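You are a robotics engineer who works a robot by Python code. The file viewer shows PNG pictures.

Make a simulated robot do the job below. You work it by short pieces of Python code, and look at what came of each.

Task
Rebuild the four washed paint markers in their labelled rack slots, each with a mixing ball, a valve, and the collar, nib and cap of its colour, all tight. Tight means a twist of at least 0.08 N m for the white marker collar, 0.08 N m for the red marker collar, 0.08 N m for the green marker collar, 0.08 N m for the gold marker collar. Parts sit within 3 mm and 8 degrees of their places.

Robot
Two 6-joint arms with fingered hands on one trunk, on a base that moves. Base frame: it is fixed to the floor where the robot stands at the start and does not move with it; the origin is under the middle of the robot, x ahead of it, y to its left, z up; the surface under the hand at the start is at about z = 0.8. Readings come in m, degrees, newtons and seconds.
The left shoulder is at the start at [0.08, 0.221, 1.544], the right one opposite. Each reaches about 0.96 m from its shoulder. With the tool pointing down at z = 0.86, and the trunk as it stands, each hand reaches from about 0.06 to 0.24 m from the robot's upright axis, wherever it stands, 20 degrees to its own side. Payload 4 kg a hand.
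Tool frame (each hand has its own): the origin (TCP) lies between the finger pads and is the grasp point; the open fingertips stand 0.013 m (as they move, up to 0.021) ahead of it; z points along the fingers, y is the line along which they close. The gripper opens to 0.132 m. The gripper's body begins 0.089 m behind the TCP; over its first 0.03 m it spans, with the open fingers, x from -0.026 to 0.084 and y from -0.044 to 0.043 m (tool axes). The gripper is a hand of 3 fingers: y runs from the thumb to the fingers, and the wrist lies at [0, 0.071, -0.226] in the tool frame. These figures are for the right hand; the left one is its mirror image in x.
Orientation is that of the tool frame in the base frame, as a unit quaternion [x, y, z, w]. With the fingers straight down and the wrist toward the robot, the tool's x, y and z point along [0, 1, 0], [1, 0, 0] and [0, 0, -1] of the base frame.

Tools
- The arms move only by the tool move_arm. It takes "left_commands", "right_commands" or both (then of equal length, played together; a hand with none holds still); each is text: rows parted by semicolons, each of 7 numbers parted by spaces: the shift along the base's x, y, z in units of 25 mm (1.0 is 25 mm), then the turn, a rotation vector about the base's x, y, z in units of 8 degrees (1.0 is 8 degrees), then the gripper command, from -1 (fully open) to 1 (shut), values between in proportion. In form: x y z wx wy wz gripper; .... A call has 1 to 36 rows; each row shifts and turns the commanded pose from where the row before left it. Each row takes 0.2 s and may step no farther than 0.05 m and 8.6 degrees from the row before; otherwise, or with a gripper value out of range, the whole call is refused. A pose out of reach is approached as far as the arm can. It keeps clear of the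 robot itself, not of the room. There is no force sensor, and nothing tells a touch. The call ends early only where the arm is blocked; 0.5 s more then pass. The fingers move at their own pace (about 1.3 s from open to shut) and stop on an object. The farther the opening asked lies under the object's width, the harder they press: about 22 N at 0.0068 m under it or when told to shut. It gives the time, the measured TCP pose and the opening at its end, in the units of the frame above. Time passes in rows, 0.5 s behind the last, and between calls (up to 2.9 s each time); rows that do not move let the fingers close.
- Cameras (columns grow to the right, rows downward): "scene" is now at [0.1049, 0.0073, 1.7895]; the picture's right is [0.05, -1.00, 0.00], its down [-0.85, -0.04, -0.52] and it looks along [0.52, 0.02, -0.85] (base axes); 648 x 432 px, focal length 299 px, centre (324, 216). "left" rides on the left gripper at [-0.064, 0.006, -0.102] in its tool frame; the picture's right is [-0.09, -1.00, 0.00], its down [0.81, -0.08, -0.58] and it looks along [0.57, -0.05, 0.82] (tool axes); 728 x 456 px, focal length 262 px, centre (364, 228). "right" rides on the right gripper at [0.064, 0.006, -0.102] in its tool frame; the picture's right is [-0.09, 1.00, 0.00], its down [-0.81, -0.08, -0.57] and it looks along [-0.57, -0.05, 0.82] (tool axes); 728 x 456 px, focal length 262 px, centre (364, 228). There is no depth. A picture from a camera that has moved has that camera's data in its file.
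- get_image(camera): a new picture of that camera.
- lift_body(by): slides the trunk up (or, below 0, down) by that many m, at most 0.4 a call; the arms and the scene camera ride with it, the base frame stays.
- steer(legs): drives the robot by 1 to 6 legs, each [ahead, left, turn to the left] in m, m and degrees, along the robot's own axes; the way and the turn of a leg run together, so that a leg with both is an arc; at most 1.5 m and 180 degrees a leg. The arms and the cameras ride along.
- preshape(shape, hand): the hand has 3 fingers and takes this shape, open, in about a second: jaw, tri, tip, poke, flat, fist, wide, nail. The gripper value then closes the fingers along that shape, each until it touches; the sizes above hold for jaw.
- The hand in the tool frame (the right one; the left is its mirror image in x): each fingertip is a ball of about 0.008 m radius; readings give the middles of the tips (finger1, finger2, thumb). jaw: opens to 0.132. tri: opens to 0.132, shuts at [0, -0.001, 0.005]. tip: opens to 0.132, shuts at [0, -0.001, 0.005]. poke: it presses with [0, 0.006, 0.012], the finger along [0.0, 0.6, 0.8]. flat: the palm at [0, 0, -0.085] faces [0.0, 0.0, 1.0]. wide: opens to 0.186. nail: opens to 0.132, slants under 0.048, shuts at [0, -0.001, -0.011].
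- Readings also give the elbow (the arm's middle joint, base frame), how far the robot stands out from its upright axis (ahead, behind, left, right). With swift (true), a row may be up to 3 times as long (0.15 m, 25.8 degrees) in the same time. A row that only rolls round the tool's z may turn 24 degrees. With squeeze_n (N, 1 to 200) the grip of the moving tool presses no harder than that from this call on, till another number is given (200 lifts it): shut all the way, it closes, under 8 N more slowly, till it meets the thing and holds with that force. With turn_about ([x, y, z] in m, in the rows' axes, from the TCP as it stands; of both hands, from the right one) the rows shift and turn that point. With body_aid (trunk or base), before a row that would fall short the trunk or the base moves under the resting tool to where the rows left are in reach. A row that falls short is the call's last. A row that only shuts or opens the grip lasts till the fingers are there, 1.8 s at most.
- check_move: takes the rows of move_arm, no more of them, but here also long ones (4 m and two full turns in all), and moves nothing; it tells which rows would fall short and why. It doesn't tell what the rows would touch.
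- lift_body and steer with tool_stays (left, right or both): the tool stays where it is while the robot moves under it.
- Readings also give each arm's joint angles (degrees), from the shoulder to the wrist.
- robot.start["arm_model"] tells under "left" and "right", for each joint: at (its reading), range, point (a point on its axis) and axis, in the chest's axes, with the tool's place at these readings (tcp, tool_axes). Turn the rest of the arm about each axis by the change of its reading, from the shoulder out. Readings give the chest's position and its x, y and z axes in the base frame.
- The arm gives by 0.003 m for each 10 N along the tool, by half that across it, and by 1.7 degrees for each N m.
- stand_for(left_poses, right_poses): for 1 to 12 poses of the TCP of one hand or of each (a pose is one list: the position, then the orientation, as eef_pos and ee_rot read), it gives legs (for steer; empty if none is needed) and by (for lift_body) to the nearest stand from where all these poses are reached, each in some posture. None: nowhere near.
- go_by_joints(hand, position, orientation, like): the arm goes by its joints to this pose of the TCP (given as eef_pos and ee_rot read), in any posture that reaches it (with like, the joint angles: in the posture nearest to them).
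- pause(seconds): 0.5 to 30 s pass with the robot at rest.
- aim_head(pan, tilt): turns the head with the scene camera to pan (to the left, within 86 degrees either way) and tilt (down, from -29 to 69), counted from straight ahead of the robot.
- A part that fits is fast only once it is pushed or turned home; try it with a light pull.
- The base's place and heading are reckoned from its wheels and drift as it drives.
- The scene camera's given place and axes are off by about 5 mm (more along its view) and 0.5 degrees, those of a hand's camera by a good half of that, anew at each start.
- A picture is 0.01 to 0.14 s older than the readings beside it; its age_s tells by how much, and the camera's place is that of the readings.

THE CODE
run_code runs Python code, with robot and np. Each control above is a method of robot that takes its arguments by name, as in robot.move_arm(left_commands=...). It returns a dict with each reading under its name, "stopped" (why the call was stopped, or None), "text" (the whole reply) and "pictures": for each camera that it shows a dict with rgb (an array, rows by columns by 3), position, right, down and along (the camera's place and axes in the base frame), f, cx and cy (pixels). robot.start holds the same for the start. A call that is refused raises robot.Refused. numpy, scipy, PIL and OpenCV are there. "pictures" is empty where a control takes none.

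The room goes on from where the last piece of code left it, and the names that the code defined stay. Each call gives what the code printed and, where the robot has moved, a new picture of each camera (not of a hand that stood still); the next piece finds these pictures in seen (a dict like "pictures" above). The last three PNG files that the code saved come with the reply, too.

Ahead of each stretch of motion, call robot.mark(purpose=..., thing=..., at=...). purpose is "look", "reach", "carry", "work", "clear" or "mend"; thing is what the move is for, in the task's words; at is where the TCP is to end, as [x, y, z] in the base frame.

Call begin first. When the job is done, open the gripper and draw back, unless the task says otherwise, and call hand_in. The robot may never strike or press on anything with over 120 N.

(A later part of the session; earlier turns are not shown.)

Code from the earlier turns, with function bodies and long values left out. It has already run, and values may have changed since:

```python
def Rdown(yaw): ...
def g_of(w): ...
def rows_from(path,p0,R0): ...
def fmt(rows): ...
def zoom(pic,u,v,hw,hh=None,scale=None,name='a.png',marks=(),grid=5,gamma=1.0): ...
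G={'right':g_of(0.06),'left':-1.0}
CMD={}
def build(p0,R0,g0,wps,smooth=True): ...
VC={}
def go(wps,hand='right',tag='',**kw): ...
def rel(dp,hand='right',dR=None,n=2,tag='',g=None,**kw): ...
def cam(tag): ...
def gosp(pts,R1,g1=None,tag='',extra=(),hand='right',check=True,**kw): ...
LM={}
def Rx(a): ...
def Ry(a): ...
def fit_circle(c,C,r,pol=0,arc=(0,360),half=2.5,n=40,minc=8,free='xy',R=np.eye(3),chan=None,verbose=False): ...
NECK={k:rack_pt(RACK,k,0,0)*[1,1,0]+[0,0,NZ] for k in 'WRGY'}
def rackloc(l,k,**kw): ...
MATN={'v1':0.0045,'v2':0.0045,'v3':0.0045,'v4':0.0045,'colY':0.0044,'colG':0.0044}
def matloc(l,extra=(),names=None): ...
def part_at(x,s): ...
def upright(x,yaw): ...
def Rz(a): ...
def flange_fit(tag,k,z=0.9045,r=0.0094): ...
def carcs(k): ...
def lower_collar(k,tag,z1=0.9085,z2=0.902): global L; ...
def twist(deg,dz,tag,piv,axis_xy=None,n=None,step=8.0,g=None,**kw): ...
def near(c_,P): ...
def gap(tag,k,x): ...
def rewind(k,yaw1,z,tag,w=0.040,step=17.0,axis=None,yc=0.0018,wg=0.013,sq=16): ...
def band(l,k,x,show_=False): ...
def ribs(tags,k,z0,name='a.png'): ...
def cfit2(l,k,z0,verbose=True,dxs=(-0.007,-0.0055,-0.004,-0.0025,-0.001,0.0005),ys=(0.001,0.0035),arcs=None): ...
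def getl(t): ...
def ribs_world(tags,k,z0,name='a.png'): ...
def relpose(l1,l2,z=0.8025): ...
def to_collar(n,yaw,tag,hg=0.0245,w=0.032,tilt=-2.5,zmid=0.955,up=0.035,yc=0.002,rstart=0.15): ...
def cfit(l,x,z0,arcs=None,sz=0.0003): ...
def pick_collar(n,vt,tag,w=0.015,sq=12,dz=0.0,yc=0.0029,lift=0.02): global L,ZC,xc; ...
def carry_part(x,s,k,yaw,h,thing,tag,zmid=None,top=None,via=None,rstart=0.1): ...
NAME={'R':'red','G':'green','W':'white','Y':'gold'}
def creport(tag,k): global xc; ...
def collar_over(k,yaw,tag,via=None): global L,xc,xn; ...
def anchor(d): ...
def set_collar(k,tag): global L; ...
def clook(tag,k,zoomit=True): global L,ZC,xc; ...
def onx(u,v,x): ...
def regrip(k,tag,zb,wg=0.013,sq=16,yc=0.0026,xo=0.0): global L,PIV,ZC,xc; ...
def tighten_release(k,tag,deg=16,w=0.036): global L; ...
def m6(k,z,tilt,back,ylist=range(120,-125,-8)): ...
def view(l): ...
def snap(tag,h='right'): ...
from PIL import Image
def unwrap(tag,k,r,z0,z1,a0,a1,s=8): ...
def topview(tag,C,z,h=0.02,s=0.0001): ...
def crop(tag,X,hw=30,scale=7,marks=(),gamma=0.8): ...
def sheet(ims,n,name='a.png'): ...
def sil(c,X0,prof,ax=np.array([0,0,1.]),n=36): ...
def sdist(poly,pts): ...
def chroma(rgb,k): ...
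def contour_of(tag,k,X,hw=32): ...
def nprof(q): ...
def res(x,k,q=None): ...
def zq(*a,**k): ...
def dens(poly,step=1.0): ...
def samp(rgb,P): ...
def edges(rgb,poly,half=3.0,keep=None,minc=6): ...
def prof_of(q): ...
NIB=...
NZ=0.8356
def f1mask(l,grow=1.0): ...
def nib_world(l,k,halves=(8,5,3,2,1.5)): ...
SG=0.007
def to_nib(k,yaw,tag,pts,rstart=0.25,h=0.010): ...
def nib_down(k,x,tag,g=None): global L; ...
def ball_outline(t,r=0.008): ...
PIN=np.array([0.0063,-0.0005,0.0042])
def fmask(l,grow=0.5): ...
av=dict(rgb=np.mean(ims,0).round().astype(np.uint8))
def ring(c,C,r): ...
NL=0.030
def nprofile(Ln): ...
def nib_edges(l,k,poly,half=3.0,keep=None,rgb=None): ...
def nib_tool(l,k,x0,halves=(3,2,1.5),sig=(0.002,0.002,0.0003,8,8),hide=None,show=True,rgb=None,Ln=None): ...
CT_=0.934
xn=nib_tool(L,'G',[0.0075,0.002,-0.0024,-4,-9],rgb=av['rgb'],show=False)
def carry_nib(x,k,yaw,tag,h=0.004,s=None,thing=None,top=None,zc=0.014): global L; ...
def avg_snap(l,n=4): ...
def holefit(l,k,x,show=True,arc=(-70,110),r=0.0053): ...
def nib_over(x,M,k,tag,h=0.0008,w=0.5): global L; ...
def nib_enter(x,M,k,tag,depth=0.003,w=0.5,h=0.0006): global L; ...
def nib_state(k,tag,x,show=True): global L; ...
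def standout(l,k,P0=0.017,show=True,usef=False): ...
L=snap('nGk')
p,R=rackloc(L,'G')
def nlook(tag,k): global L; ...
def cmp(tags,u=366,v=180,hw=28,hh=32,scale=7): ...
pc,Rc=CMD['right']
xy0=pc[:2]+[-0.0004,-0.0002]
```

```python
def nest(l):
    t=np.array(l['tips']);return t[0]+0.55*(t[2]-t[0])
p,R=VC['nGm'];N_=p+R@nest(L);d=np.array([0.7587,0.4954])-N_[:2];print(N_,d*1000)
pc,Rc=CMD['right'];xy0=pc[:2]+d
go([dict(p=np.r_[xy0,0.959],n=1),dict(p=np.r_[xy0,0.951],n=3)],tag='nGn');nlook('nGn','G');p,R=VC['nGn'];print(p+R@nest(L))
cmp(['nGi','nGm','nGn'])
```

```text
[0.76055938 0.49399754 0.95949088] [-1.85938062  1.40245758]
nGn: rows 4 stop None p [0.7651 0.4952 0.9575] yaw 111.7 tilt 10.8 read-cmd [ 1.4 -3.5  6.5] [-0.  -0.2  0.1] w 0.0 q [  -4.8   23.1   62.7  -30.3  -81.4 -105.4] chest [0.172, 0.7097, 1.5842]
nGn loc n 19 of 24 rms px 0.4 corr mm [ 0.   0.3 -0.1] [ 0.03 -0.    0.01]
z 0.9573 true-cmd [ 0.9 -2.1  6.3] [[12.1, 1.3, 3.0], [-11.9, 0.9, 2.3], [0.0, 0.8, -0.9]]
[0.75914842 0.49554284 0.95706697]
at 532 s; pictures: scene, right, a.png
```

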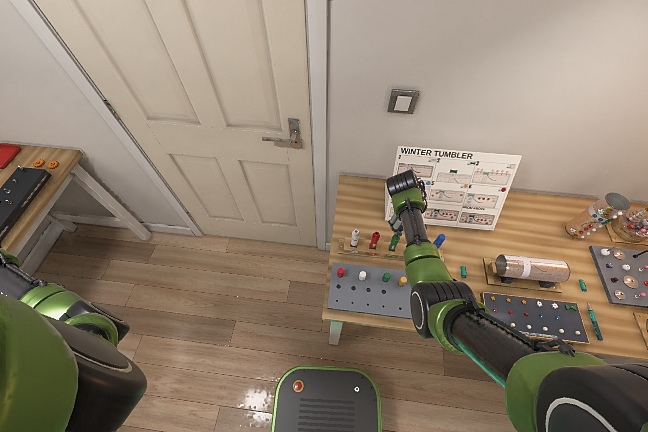

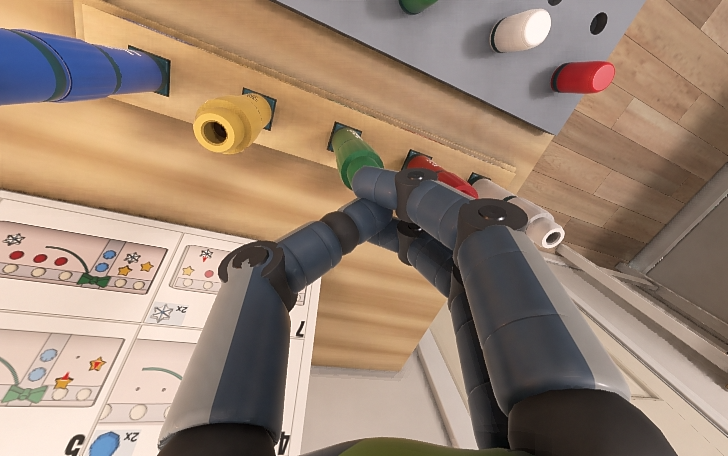

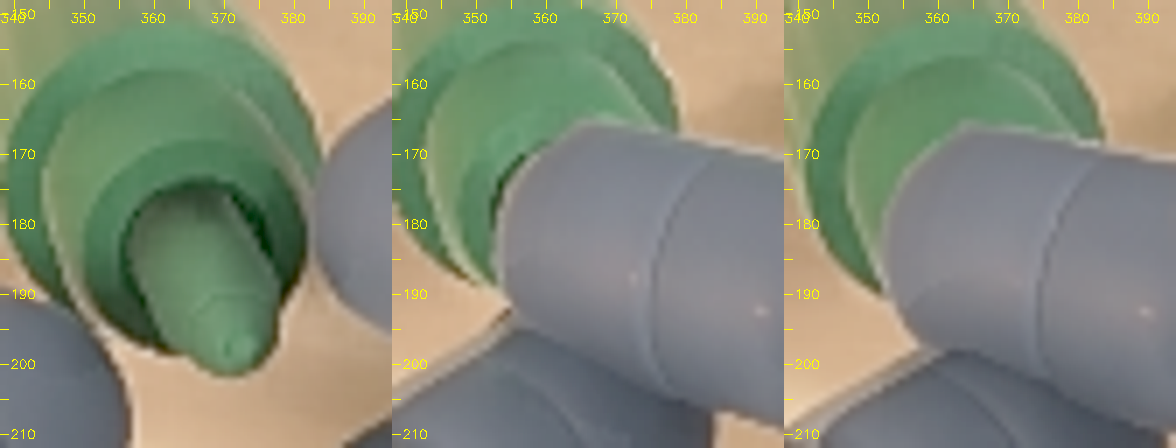

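```python
rel([0,0,-0.003],n=2,tag='nGo');nlook('nGo','G')
pc,Rc=CMD['right']
go([dict(p=np.r_[pc[:2]+[0.0008,-0.0008],0.9595],n=2),dict(g=g_of(0.013),n=1,gnow=True),dict(p=np.r_[pc[:2]+[0.0016,-0.0014],0.9485],n=3)],tag='nGp');nlook('nGp','G');tip=standout(L,'G',0.016)
```

```text
nGo: rows 2 stop None p [0.7662 0.4973 0.9568] yaw 111.7 tilt 10.8 read-cmd [ 2.5 -1.4  8.8] [-0.  -0.2  0.1] w 0.0 q [  -4.8   23.4   62.1  -30.3  -81.1 -105.3] chest [0.1715, 0.7098, 1.5841]
nGo loc n 19 of 24 rms px 0.38 corr mm [ 0.5 -0.  -0. ] [-0.   -0.03 -0.01]
z 0.9565 true-cmd [ 1.8 -1.6  8.5] [[12.1, 1.3, 3.0], [-11.9, 0.9, 2.3], [0.2, 1.7, -1.1]]
nGp: rows 6 stop None p [0.7647 0.4966 0.9486] yaw 111.6 tilt 11.2 read-cmd [-0.6 -0.7  0.1] [0.1 0.1 0. ] w 0.0132 q [  -4.8   23.2   61.3  -30.3  -80.3 -104.7] chest [0.1749, 0.709, 1.5833]
nGp loc n 19 of 24 rms px 0.14 corr mm [ 0.6 -0.   0.1] [-0.01 -0.03  0.03]
z 0.9488 true-cmd [-0.9 -0.7  0.3] [[11.6, 14.0, 4.6], [-12.4, 15.0, 4.9], [-0.1, -15.4, 3.8]]
hole [0.7587 0.4953 0.934  0.0053] score 19.6 vs neck [ 0.1 -0. ] nib bottom - hole [ -1.3  -0.3 -11.9] axis [ 0.001  0.    -1.   ]
stands out 15.5 n 26 med 0.13 tip in tool [ 5.8  1.1 -0. ]
zoom origin 332 148 scale 13
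at 535 s; pictures: scene, right, a.png
```

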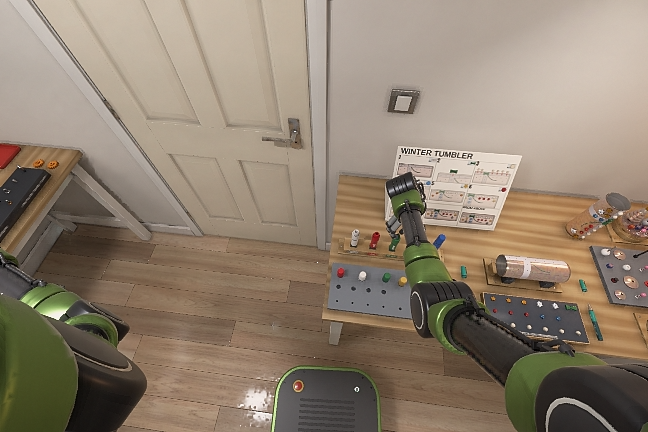

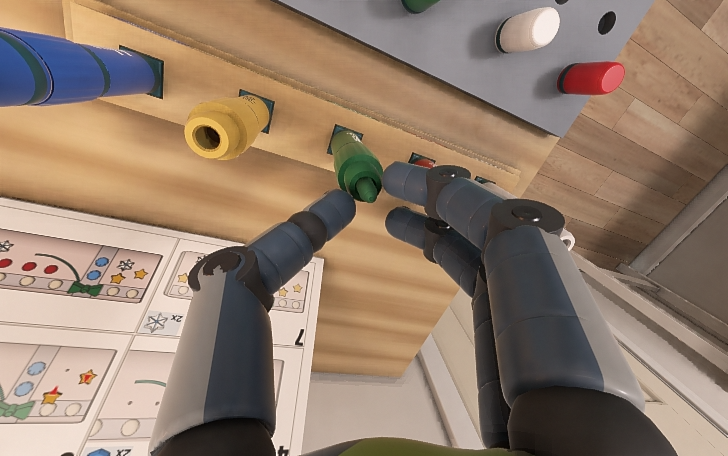

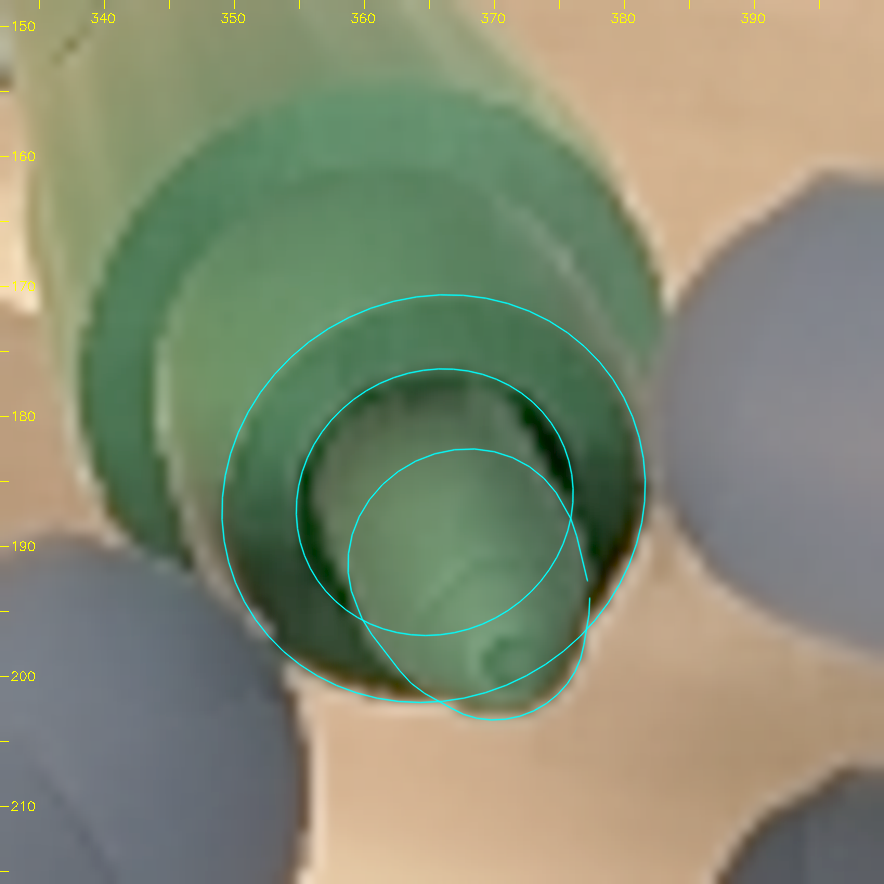

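```python
pc,Rc=CMD['right']
go([dict(p=pc+[0.0004,0.0001,-0.0012],n=1),dict(g=g_of(0.001),n=1,gnow=True),dict(n=1)],tag='nGq',squeeze_n=6);nlook('nGq','G')
rel([0,0,0.004],n=2,tag='nGr');nlook('nGr','G');cmp(['nGp','nGq','nGr'],v=165,hh=50,hw=36,scale=6)
```

```text
nGq: rows 3 stop None p [0.7652 0.4961 0.9475] yaw 111.6 tilt 11.1 read-cmd [-0.5 -1.3  0.2] [0.1 0.  0. ] w 0.0 q [  -4.8   23.3   60.9  -30.4  -80.  -104.5] chest [0.1748, 0.7091, 1.5833]
nGq loc n 19 of 24 rms px 0.14 corr mm [ 0.5 -0.3 -0.1] [-0.02 -0.03  0.01]
z 0.9477 true-cmd [-1.  -0.8  0.4] [[11.8, 10.4, 5.9], [-12.2, 4.1, 4.2], [0.1, -8.1, 4.0]]
nGr: rows 2 stop None p [0.7655 0.4968 0.9505] yaw 111.6 tilt 11.1 read-cmd [-0.2 -0.6 -0.8] [0.1 0.  0. ] w 0.0 q [  -4.9   23.1   61.8  -30.3  -80.7 -104.9] chest [0.1748, 0.7091, 1.5833]
nGr loc n 19 of 24 rms px 0.18 corr mm [0.3 0.2 0.1] [ 0.01 -0.02  0.02]
z 0.9507 true-cmd [-0.9  0.1 -0.6] [[11.8, 10.4, 5.9], [-12.2, 3.4, 4.2], [0.1, -8.1, 4.0]]
at 537 s; pictures: scene, right, a.png
```

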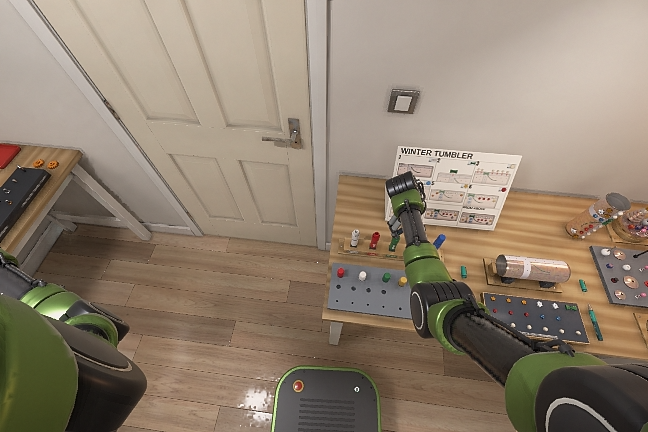

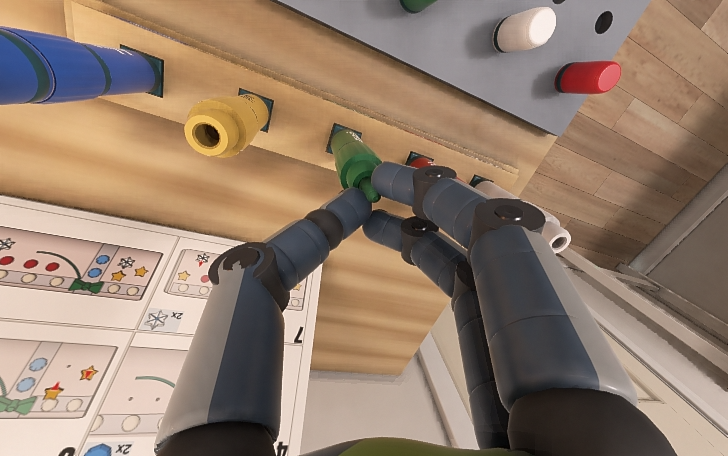

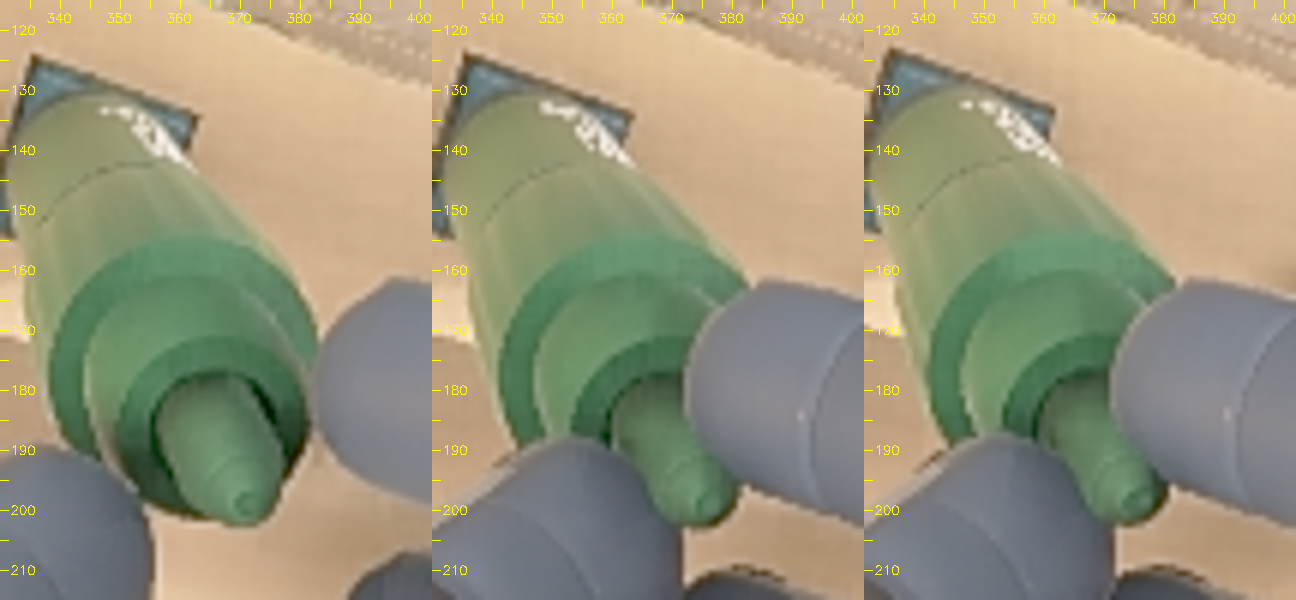

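```python
p0,R0=CMD['right']
def reach_ok(poses):
    path=build(p0,R0,G['right'],[dict(p=p,R=R,n=2) for p,R in poses])
    t=robot.check_move(right_commands=fmt(rows_from(path,p0,R0)))['text'];return t.split('\n')[0][:150]
for k,yw in [('W',112),('W',120),('R',112),('Y',122)]:
    Rp=Rdown(yw)@Rx(-6);Tp=np.r_[NIB[k],NZ-SG]-Rp@PIN;out=[]
    for xx in ([0.007,0.001,-0.0024,0,-6],[0.007,0.001,-0.0024,-5,-10]):
        Rt=upright(np.array(xx),yw);T=np.r_[NECK[k][:2],0.95]-Rt@np.array(xx[:3])
        out.append(reach_ok([(p0+[0,0,0.03],R0),(Tp+[0,0,0.04],Rp),(Tp,Rp),(Tp+[0,0,0.05],Rp),(T+[0,0,0.033],Rt),(T-[0,0,0.004],Rt)]))
    print(k,yw,out)
```

```text
W 112 ['every row is in reach', 'every row is in reach']
W 120 ['every row is in reach', 'every row is in reach']
R 112 ['every row is in reach', 'every row is in reach']
Y 122 ['every row is in reach', 'every row is in reach']
at 537 s; pictures: scene
```

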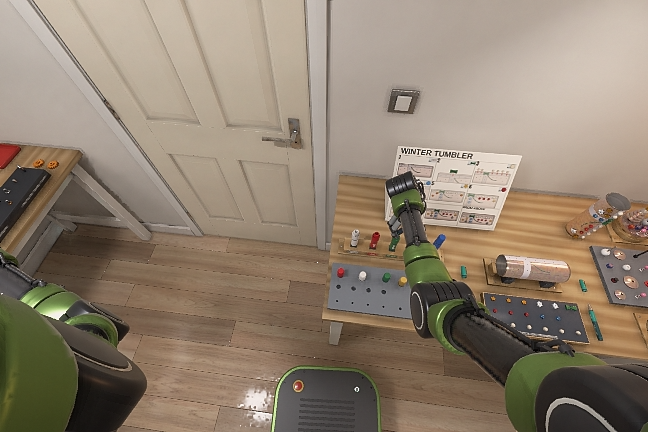

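```python
NT=-6.0;PIN=np.array([0.0064,0.0004,0.0042]);SG=0.007
def set_release(k,tag,dz=0.0045,w=0.016,thing=None):
    pc,Rc=CMD['right'];robot.mark(purpose='clear',thing=thing or NAME[k]+' nib',at=(pc+[0,0,0.02]).round(3).tolist())
    go([dict(p=pc-[0,0,dz],n=2),dict(g=g_of(w),n=1,gnow=True)],tag=tag)
def to_nib(k,yaw,tag,zt=0.978,h=0.010):
    global L
    p,R=CMD['right'];Rt=Rdown(yaw)@Rx(NT);T=np.r_[NIB[k],NZ-SG]-Rt@PIN-np.array([-0.001,-0.0005,0.0])
    robot.mark(purpose='reach',thing=NAME[k]+' nib',at=T.round(3).tolist())
    u=T-p;u[2]=0;u/=np.linalg.norm(u)
    gosp([np.r_[p[:2],zt],np.r_[(p+u*0.08)[:2],zt-0.012],T+[0,0,0.045],T+[0,0,h]],Rt,g_of(0.016),tag=tag,step=0.026,rstart=0.15,rend=0.85,gstart=0.3,gend=0.8,rad=0.014,wv=5.5)
    L=snap(tag);p,R=matloc(L);x,s=nib_world(L,k);print('true-cmd',((p-CMD['right'][0])*1000).round(1),(L['tips']*1000).round(1).tolist(),'nib in tool',(R.T@(x-p)*1000).round(1));zoom(L['pic'],372,190,55,50,scale=8,marks=[s],gamma=0.8);return x
set_release('G','nGs');L=snap('nGs');rackloc(L,'G');avg_snap(L,3);standout(L,'G',0.0155);Image.open('a.png').save('b.png')
x=to_nib('W',112,'nWa')
```

```text
nGs: rows 3 stop None p [0.7658 0.4967 0.9465] yaw 111.6 tilt 11.1 read-cmd [ 0.1 -0.7 -0.3] [0.1 0.  0. ] w 0.0174 q [  -4.8   23.4   60.6  -30.4  -79.9 -104.4] chest [0.1747, 0.7091, 1.5833]
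nGs loc n 18 of 24 rms px 0.13 corr mm [ 0.7 -0.1  0. ] [-0.01 -0.04  0.02]
hole [0.7584 0.4953 0.934  0.0053] score 28.5 vs neck [-0.2 -0. ] nib bottom - hole [ -0.1   0.4 -14.6] axis [ 0.001  0.001 -1.   ]
stands out 15.3 n 27 med 0.21 tip in tool [ 7.4  1.3 -2.4]
zoom origin 332 148 scale 13
nWa: rows 12 stop None p [0.5504 0.4291 0.844 ] yaw 112.3 tilt 5.9 read-cmd [-0.1 -0.3  1.3] [-0.2  0.1  0.3] w 0.0172 q [   3.1  -11.1   84.5  -34.9  -62.2 -101.8] chest [0.1726, 0.7092, 1.5837]
['h2', 'h3']
nWa loc 2 rms px 0.05 corr [ 0.  -0.4 -0.9] [-0.06  0.    0.  ] true-cmd [ 0.  -0.7 -0.7]
nib W [0.5429 0.4265 0.8356] n 41 med 0.05
true-cmd [ 0.  -0.7 -0.7] [[12.1, 15.9, 5.2], [-11.9, 15.2, 5.2], [-0.3, -18.1, 3.8]] nib in tool [7.9 0.2 6.5]
zoom origin 317 140 scale 8
at 542 s; pictures: scene, right, b.png, a.png
```

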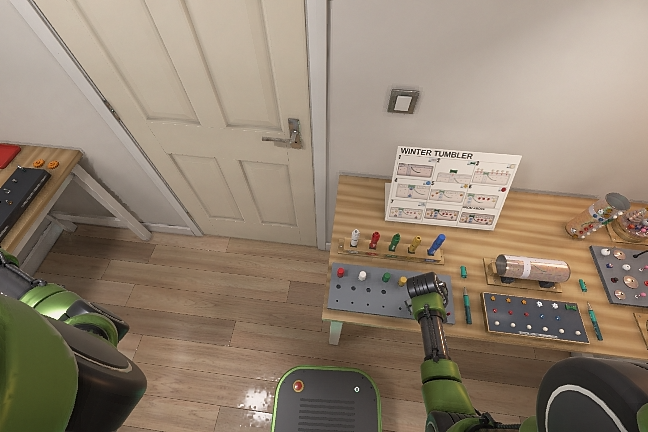

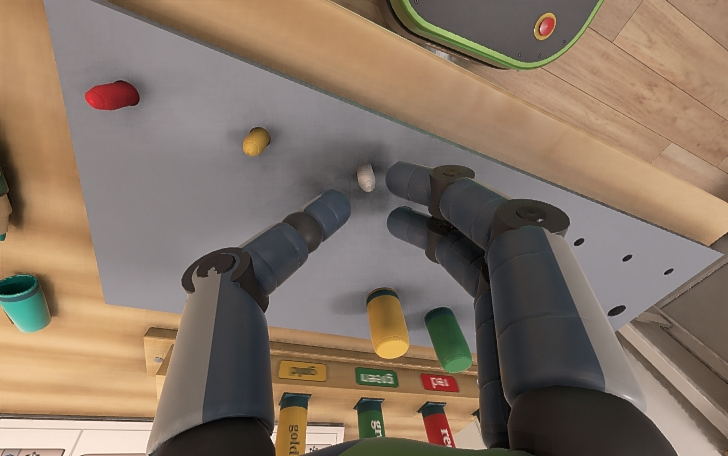

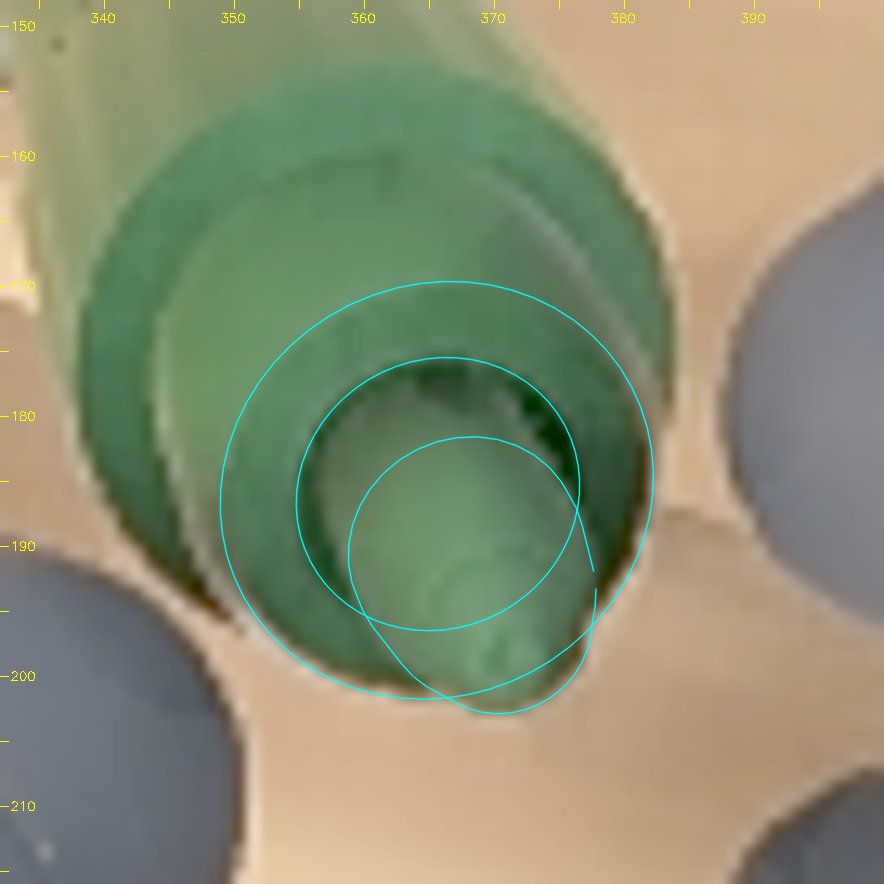

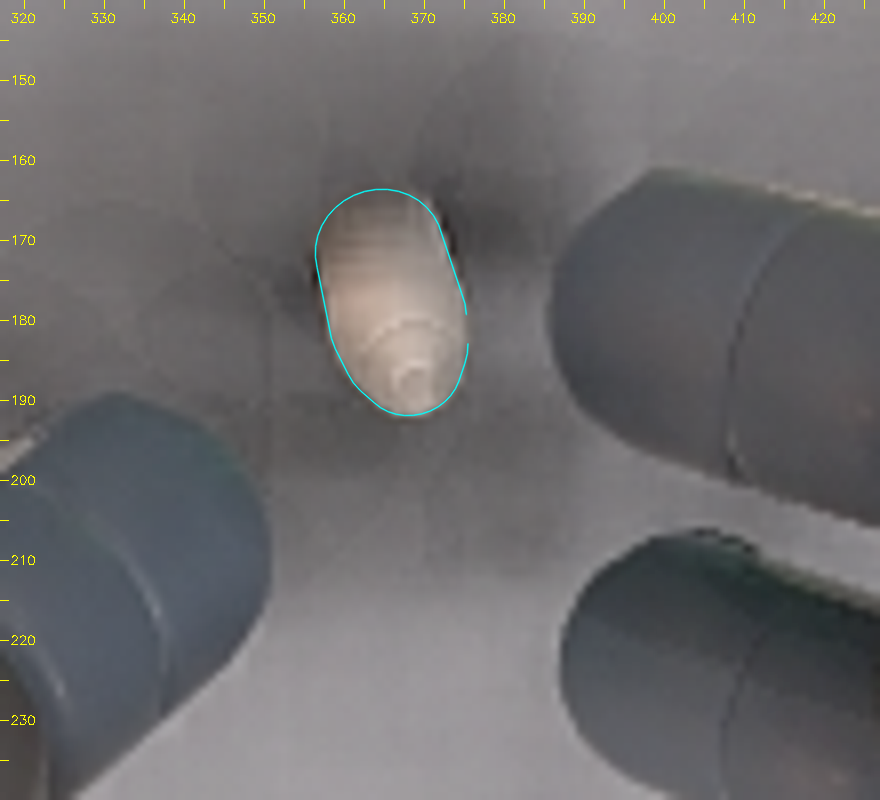

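```python
c=dict(cam('nGd'));c['rgb']=av['rgb'];print(fit_circle(c,[0.5463,0.4789,0.8157],0.0046,pol=1,arc=(202-100,202+100),free='xyr',verbose=True))
LM['nG']=np.array([0.5467,0.4792,0.8157]);MATN['nG']=0.0046
p,R=matloc(L);x,s=nib_world(L,'W');print('true-cmd',((p-CMD['right'][0])*1000).round(1),'nib in tool',(R.T@(x-p)*1000).round(1))
OFFP=np.array([-0.0008,-0.0005,0.0])
def nib_down(k,x,tag,g=None):
    global L
    pv,Rv=VC[L['tag']];pc,Rc=CMD['right'];d=(x-[0,0,SG])-(pv+Rv@PIN)+0.5*(pv-pc-OFFP);print('shift',(d*1000).round(1))
    go([dict(p=pc+d,n=3,g=g_of(0.012))],tag=tag);L=snap(tag);p,R=matloc(L);x,s=nib_world(L,k,(5,3,2,1.5))
    print('true-cmd',((p-CMD['right'][0])*1000).round(1),(L['tips']*1000).round(1).tolist(),'grip point in tool',(R.T@(x-[0,0,SG]-p)*1000).round(1));zoom(L['pic'],372,195,45,40,scale=10,marks=[s],gamma=0.7);return x
x=nib_down('W',x,'nWb')
```

```text
circle [0.5472 0.4792 0.8157 0.0046] n 40 rms 0.14
[0.54718563 0.47920077 0.8157     0.00462683]
['h2', 'h3']
nWa loc 2 rms px 0.05 corr [ 0.  -0.4 -0.9] [-0.06  0.    0.  ] true-cmd [ 0.  -0.7 -0.7]
nib W [0.5429 0.4265 0.8356] n 41 med 0.05
true-cmd [ 0.  -0.7 -0.7] nib in tool [7.9 0.2 6.5]
shift [-1.  -0.6 -9.7]
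nWb: rows 3 stop None p [0.5492 0.4279 0.8318] yaw 112.3 tilt 5.9 read-cmd [-0.3 -0.9 -1.2] [-0.2  0.1  0.3] w 0.0106 q [   3.4  -10.6   82.3  -35.4  -60.6 -100.8] chest [0.1725, 0.7092, 1.5837]
['h1', 'h2', 'h3', 'w1']
nWb loc 4 rms px 0.06 corr [ 0.2 -0.1  0. ] [ 0.03 -0.01 -0.  ] true-cmd [ 0.  -0.8 -1.1]
nib W [0.5426 0.4269 0.8356] n 44 med 0.06
true-cmd [ 0.  -0.8 -1.1] [[12.1, 14.6, 4.9], [-11.9, 13.9, 4.6], [-0.3, -14.5, 3.9]] grip point in tool [6.9 1.2 3.5]
zoom origin 327 155 scale 10
at 543 s; pictures: scene, right, a.png
```

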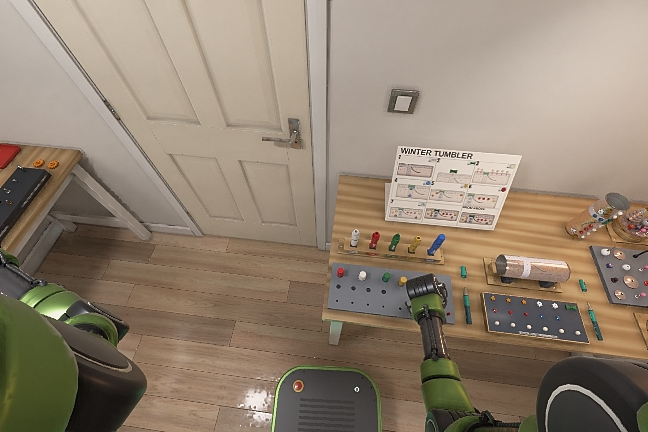

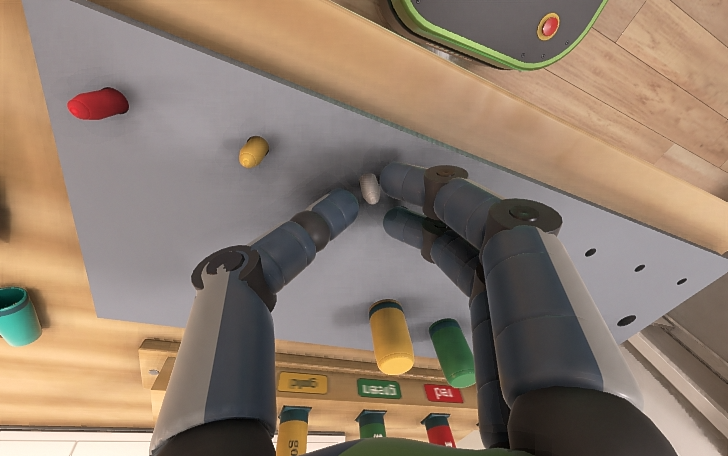

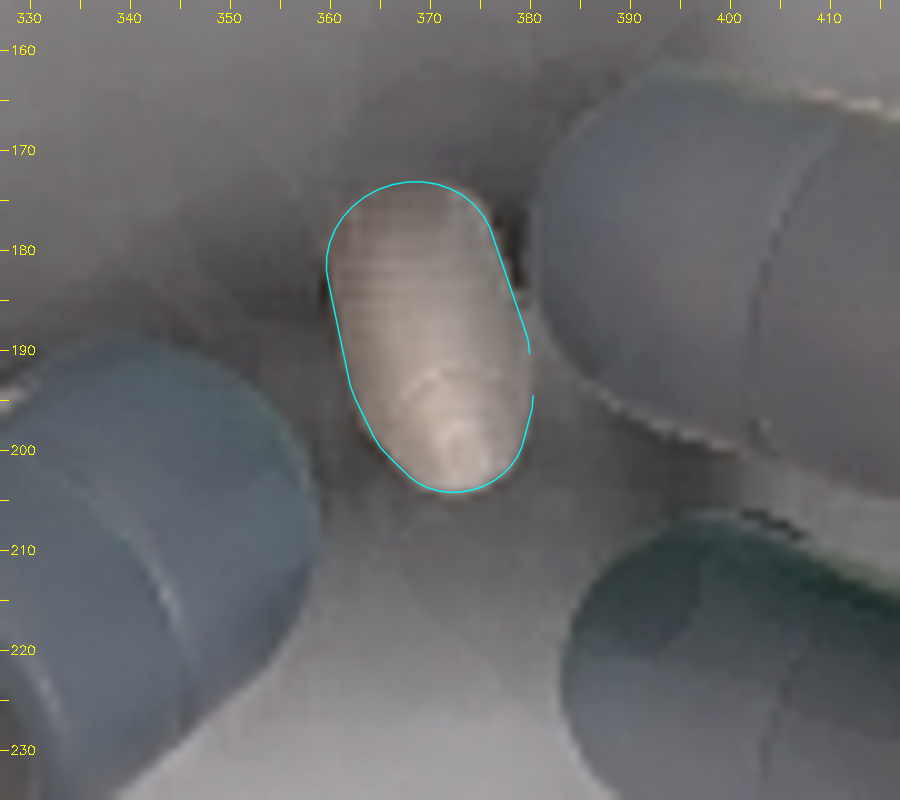

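```python
def nib_pick(k,tag,d=None):
    global L,xn
    pc,Rc=CMD['right'];w=[dict(g=g_of(0.008),n=1)] if d is None else [dict(p=pc+d,g=g_of(0.008),n=1),dict(n=1)]
    go(w+[dict(g=g_of(0.001),n=1,gnow=True),dict(n=1)],tag=tag+'c',squeeze_n=5)
    L=snap(tag+'c');p,R=matloc(L);zt=(R.T@(np.r_[NIB[k],NZ]-p))[2];print('tip z in tool',round(zt*1000,1),(L['tips']*1000).round(1).tolist())
    robot.mark(purpose='carry',thing=NAME[k]+' nib',at=np.r_[NECK[k][:2]+[0.006,0.002],0.947].round(3).tolist())
    rel([0,0,0.022],n=4,tag=tag+'d');L=snap(tag+'d');matloc(L);avg_snap(L,4);print((L['tips']*1000).round(1).tolist())
    xn=nib_tool(L,k,[0.0068,0.0015,zt,-2,-7],halves=(4,3,2,1.5))
nib_pick('W','nW')
```

```text
nWc: rows 3 stop None p [0.549  0.4279 0.8318] yaw 112.3 tilt 5.9 read-cmd [-0.5 -0.9 -1.2] [-0.2  0.1  0.3] w 0.0005 q [   3.4  -10.6   82.3  -35.4  -60.6 -100.8] chest [0.1725, 0.7092, 1.5837]
['h1', 'h2', 'h3', 'w1']
nWc loc 4 rms px 0.11 corr [ 0.2 -0.1 -0.1] [ 0.02 -0.    0.01] true-cmd [-0.1 -0.8 -1.2]
tip z in tool -3.6 [[12.4, 8.6, 5.8], [-11.9, 4.5, 4.0], [0.4, -7.1, 3.3]]
nWd: rows 4 stop None p [0.5486 0.4275 0.855 ] yaw 112.4 tilt 5.9 read-cmd [-0.9 -1.3 -0. ] [-0.2  0.1  0.4] w 0.0001 q [   3.3  -12.1   87.5  -34.3  -63.8 -103.3] chest [0.1725, 0.7092, 1.5837]
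['h1', 'h2', 'h3', 'w1']
nWd loc 4 rms px 0.11 corr [ 0.5 -0.4 -0.7] [-0.05 -0.   -0.02] true-cmd [-0.8 -1.2 -0.6]
[[11.8, 9.1, 5.4], [-11.9, 4.5, 4.0], [0.0, -8.1, 4.2]]
nib tip [ 6.3  2.1 -3.6] tilt [-1.  -8.1] bottom [ 5.8 -2.1 26.1] n 40 med 0.04
zoom origin 334 149 scale 13
at 545 s; pictures: scene, right, a.png
```

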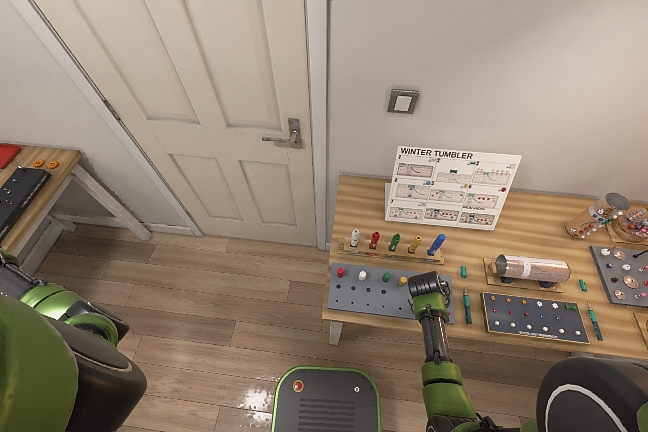

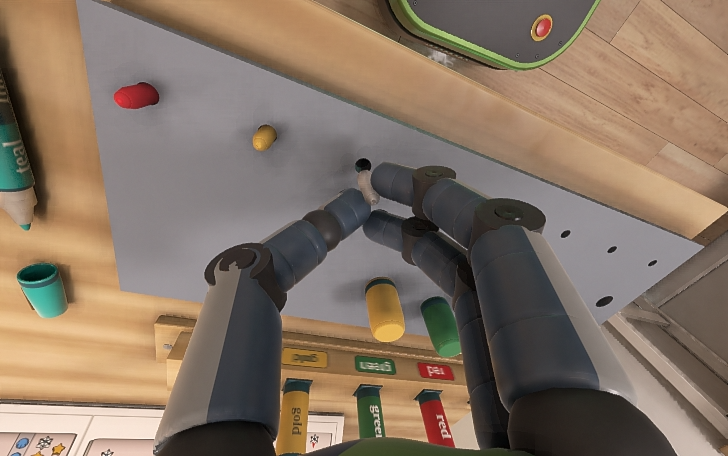

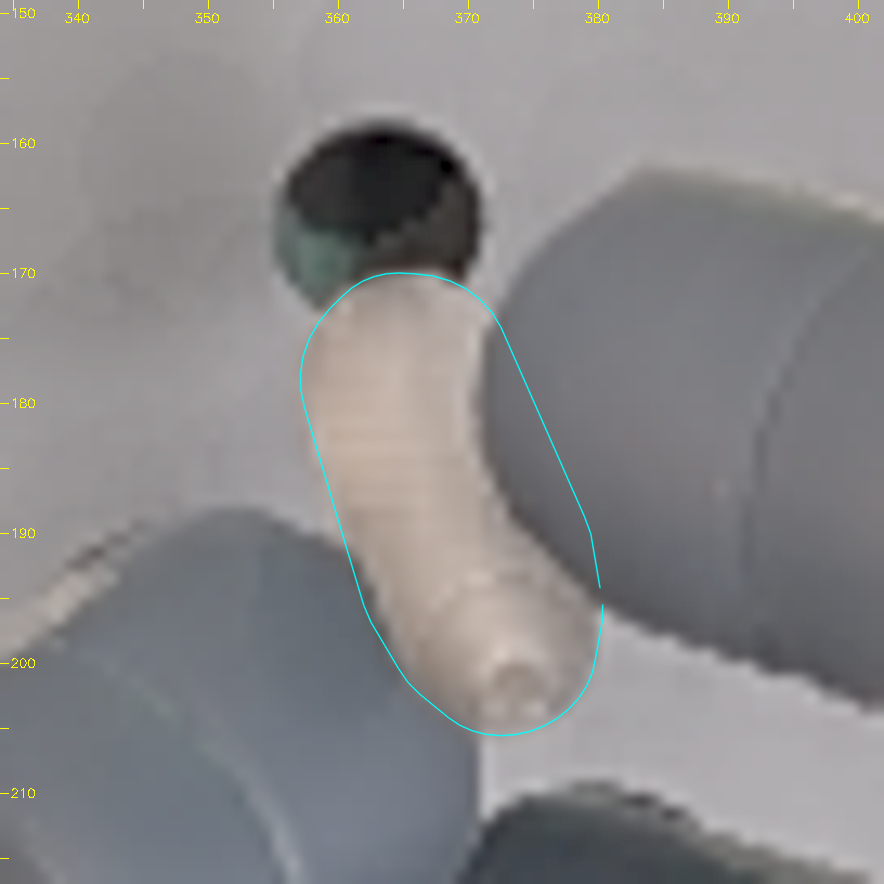

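```python
OFFM=np.array([-0.0005,-0.0005,0.0004])
def carry_nib(x,k,yaw,tag,h=0.0035,s=None,thing=None,top=None,zc=0.014,dz_end=0.012):
    global L
    Rt=upright(x,yaw);M=np.r_[NECK[k][:2],top or CT_];T=M+[0,0,h]-Rt@part_at(x,s or NL)-OFFM;p,R=CMD['right']
    robot.mark(purpose='carry',thing=thing or NAME[k]+' nib',at=(T-[0,0,h+dz_end]).round(3).tolist())
    u=(T-p);u[2]=0;D=np.linalg.norm(u);u/=D
    a=p+u*0.02+[0,0,0.04];b=T-u*0.06+[0,0,zc]
    gosp([a,b,T+[0,0,zc-0.002],T],Rt,tag=tag,step=0.023,rstart=0.1,rend=0.85,rad=0.03,wv=5.5)
    L=snap(tag);p,R=rackloc(L,k);print('true-cmd',((p-CMD['right'][0])*1000).round(1),(L['tips']*1000).round(1).tolist());avg_snap(L,3)
carry_nib(xn,'W',112,'nWe');M=holefit(L,'W',xn)
```

```text
nWe: rows 16 stop None p [0.777  0.6349 0.9626] yaw 112.1 tilt 8.0 read-cmd [ 1.3 -0.9 -0.5] [-0.  -0.2  0.2] w 0.0001 q [-19.8  27.6  56.6 -32.3 -84.3 -89.3] chest [0.1741, 0.7108, 1.5831]
nWe loc n 20 of 24 rms px 0.99 corr mm [ 0.5 -0.5  0. ] [-0.04 -0.03  0.03]
true-cmd [ 1.  -0.7 -0.7] [[11.8, 9.1, 5.4], [-12.1, 2.8, 4.1], [0.0, -9.8, 3.7]]
hole [0.769  0.6338 0.934  0.0053] score 135.1 vs neck [ 0.2 -0.6] nib bottom - hole [1.4 0.3 2.4] axis [ 0.005 -0.003 -1.   ]
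zoom origin 330 144 scale 13
at 549 s; pictures: scene, right, a.png
```

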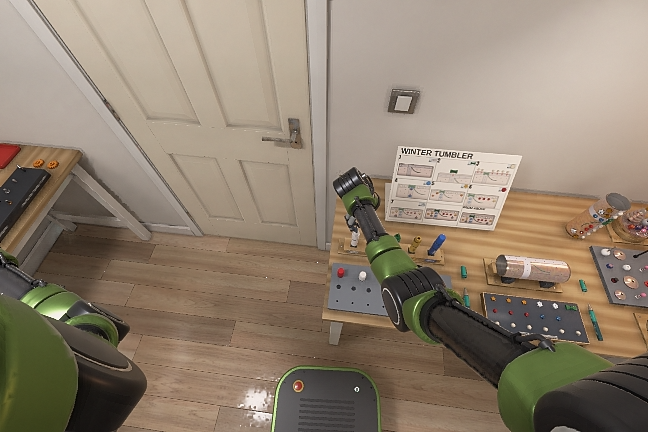

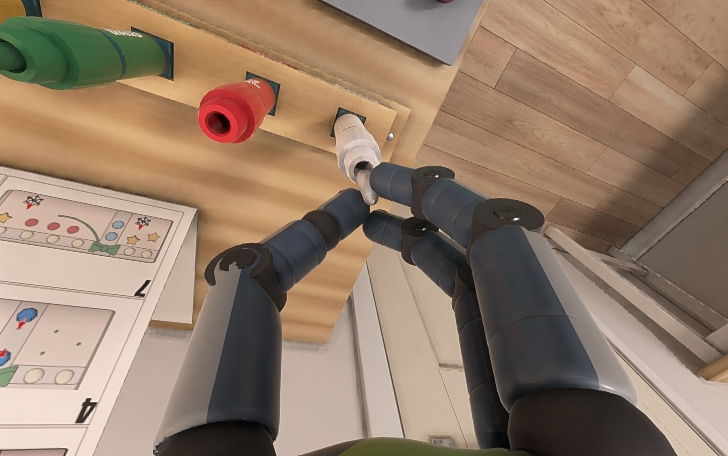

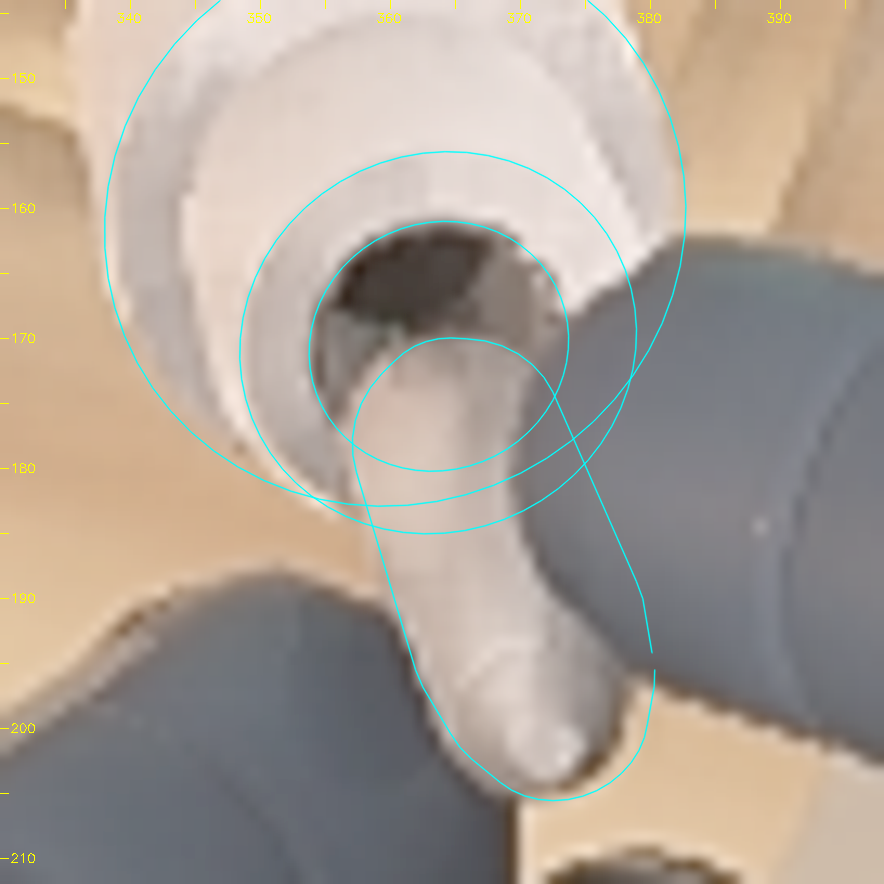

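```python
xn=nib_tool(L,'W',xn-[0,0.0004,0,0,0],halves=(2,1.5),sig=(0.0005,0.001,0.0002,1,1.5),show=False)
nib_enter(xn,M,'W','nWg',depth=0.0045);M3=holefit(L,'W',xn)
```

```text
nib tip [ 6.4  1.5 -3.6] tilt [-0.9 -7.4] bottom [ 6.  -2.4 26.2] n 46 med 0.04
shift [-0.6 -0.1 -2.8]
nWg: rows 4 stop None p [0.7765 0.6346 0.9557] yaw 112.1 tilt 8.0 read-cmd [ 1.4 -1.1 -0.1] [-0.  -0.2  0.2] w 0.0001 q [-19.8  27.7  55.1 -32.3 -83.2 -88.5] chest [0.1741, 0.7108, 1.5831]
nWg loc n 19 of 24 rms px 0.61 corr mm [-0.4 -0.5 -0. ] [-0.04  0.03 -0.02]
true-cmd [ 0.6 -0.8 -0.4] [[11.8, 9.1, 5.4], [-12.1, 2.8, 4.1], [0.0, -9.8, 3.7]]
hole [0.7696 0.6338 0.934  0.0053] score 74.1 vs neck [ 0.8 -0.6] nib bottom - hole [-0.2 -0.3 -4.8] axis [-0.001  0.008 -1.   ]
zoom origin 330 144 scale 13
at 550 s; pictures: scene, right, a.png
```

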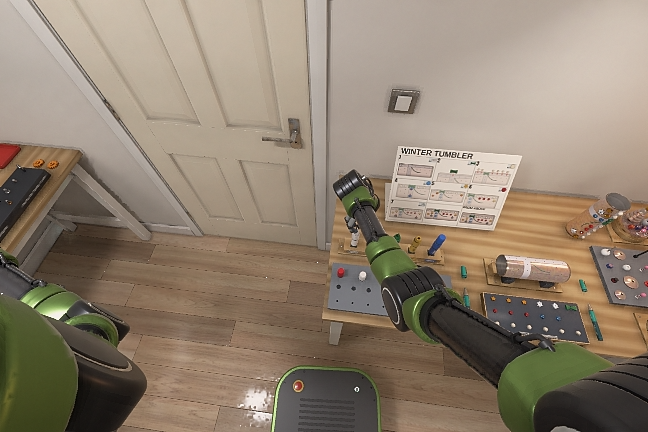

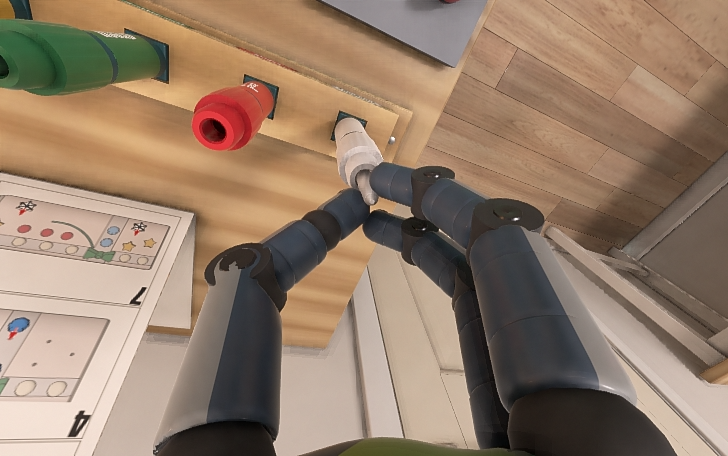

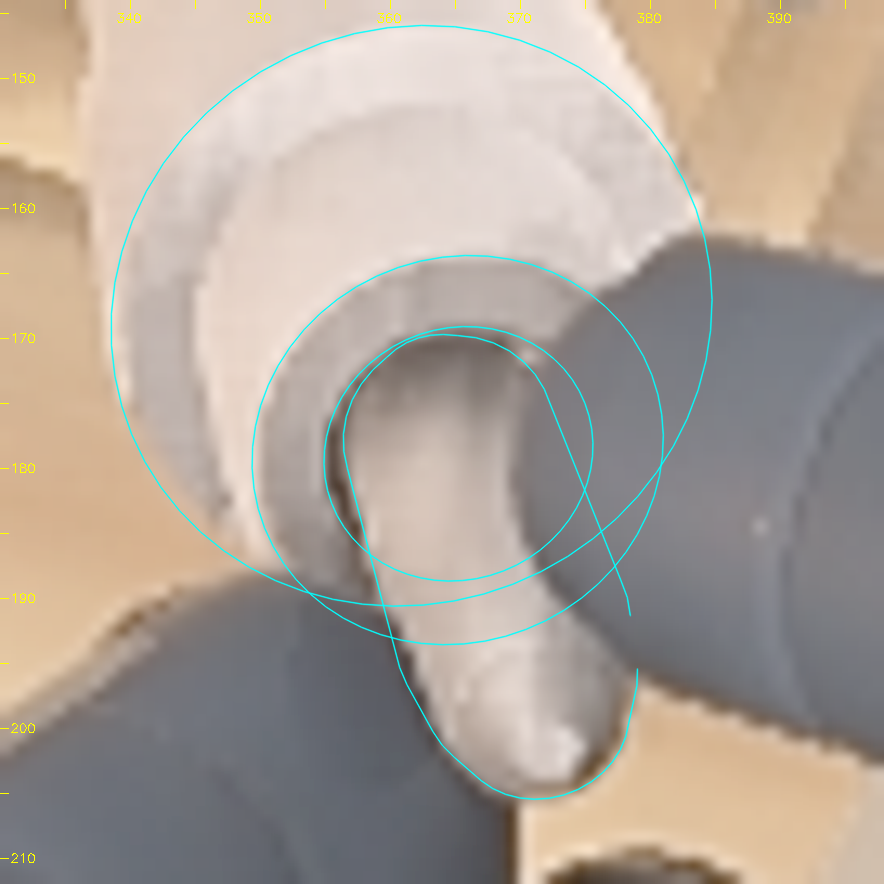

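```python
NEST=np.array([0.0054,0.0002,0.0012])
def nib_push(k,tag):
    pv,Rv=VC[L['tag']];pc,Rc=CMD['right'];t=pv+Rv@xn[:3];dz=CT_+0.0172-t[2];off=pv-pc
    d=np.r_[0.5*(NECK[k][:2]-t[:2]),dz+0.5*(off[2]-OFFM[2])];print('push',(d*1000).round(1))
    robot.mark(purpose='work',thing=NAME[k]+' nib',at=(pv+d).round(3).tolist())
    go([dict(p=pc+d,n=3)],tag=tag);nib_state(k,tag,xn)
def nib_press(k,tag,F=24):
    pv,Rv=VC[L['tag']];pc,Rc=CMD['right'];off=0.5*(pv-pc+OFFM);A=np.r_[holeM[:2],0.9565]-Rv@NEST-off
    print('over',A.round(4),((A-pc)*1000).round(1))
    go([dict(g=g_of(0.010),n=1,gnow=True),dict(p=A+[0,0,0.0065],n=2),dict(g=1.0,n=1,gnow=True),dict(n=1),dict(p=A-[0,0,F*0.0003],n=4)],tag=tag,squeeze_n=22);nlook(tag,k)
    p,R=VC[tag];print('nest',(p+R@nest(L)).round(4));return A
holeM=M;nib_push('W','nWh')
```

```text
push [-0.3  0.5 -8.4]
nWh: rows 3 stop None p [0.7764 0.6345 0.9477] yaw 112.0 tilt 8.0 read-cmd [ 1.6 -1.7  0.3] [ 0.  -0.3  0.1] w 0.0001 q [-19.8  28.   53.3 -32.4 -81.9 -87.7] chest [0.1737, 0.7108, 1.5831]
nWh loc n 19 of 24 rms px 0.7 corr mm [ 0.  -0.1 -0.3] [-0.   -0.    0.01]
true-cmd [ 0.6 -1.  -0.2] [[11.8, 9.1, 5.4], [-12.1, 2.8, 4.1], [0.0, -9.8, 3.7]]
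tip if not slipped [0.7691 0.6337 0.951 ] stands out 17.0
zoom origin 330 144 scale 12
at 551 s; pictures: scene, right, a.png
```

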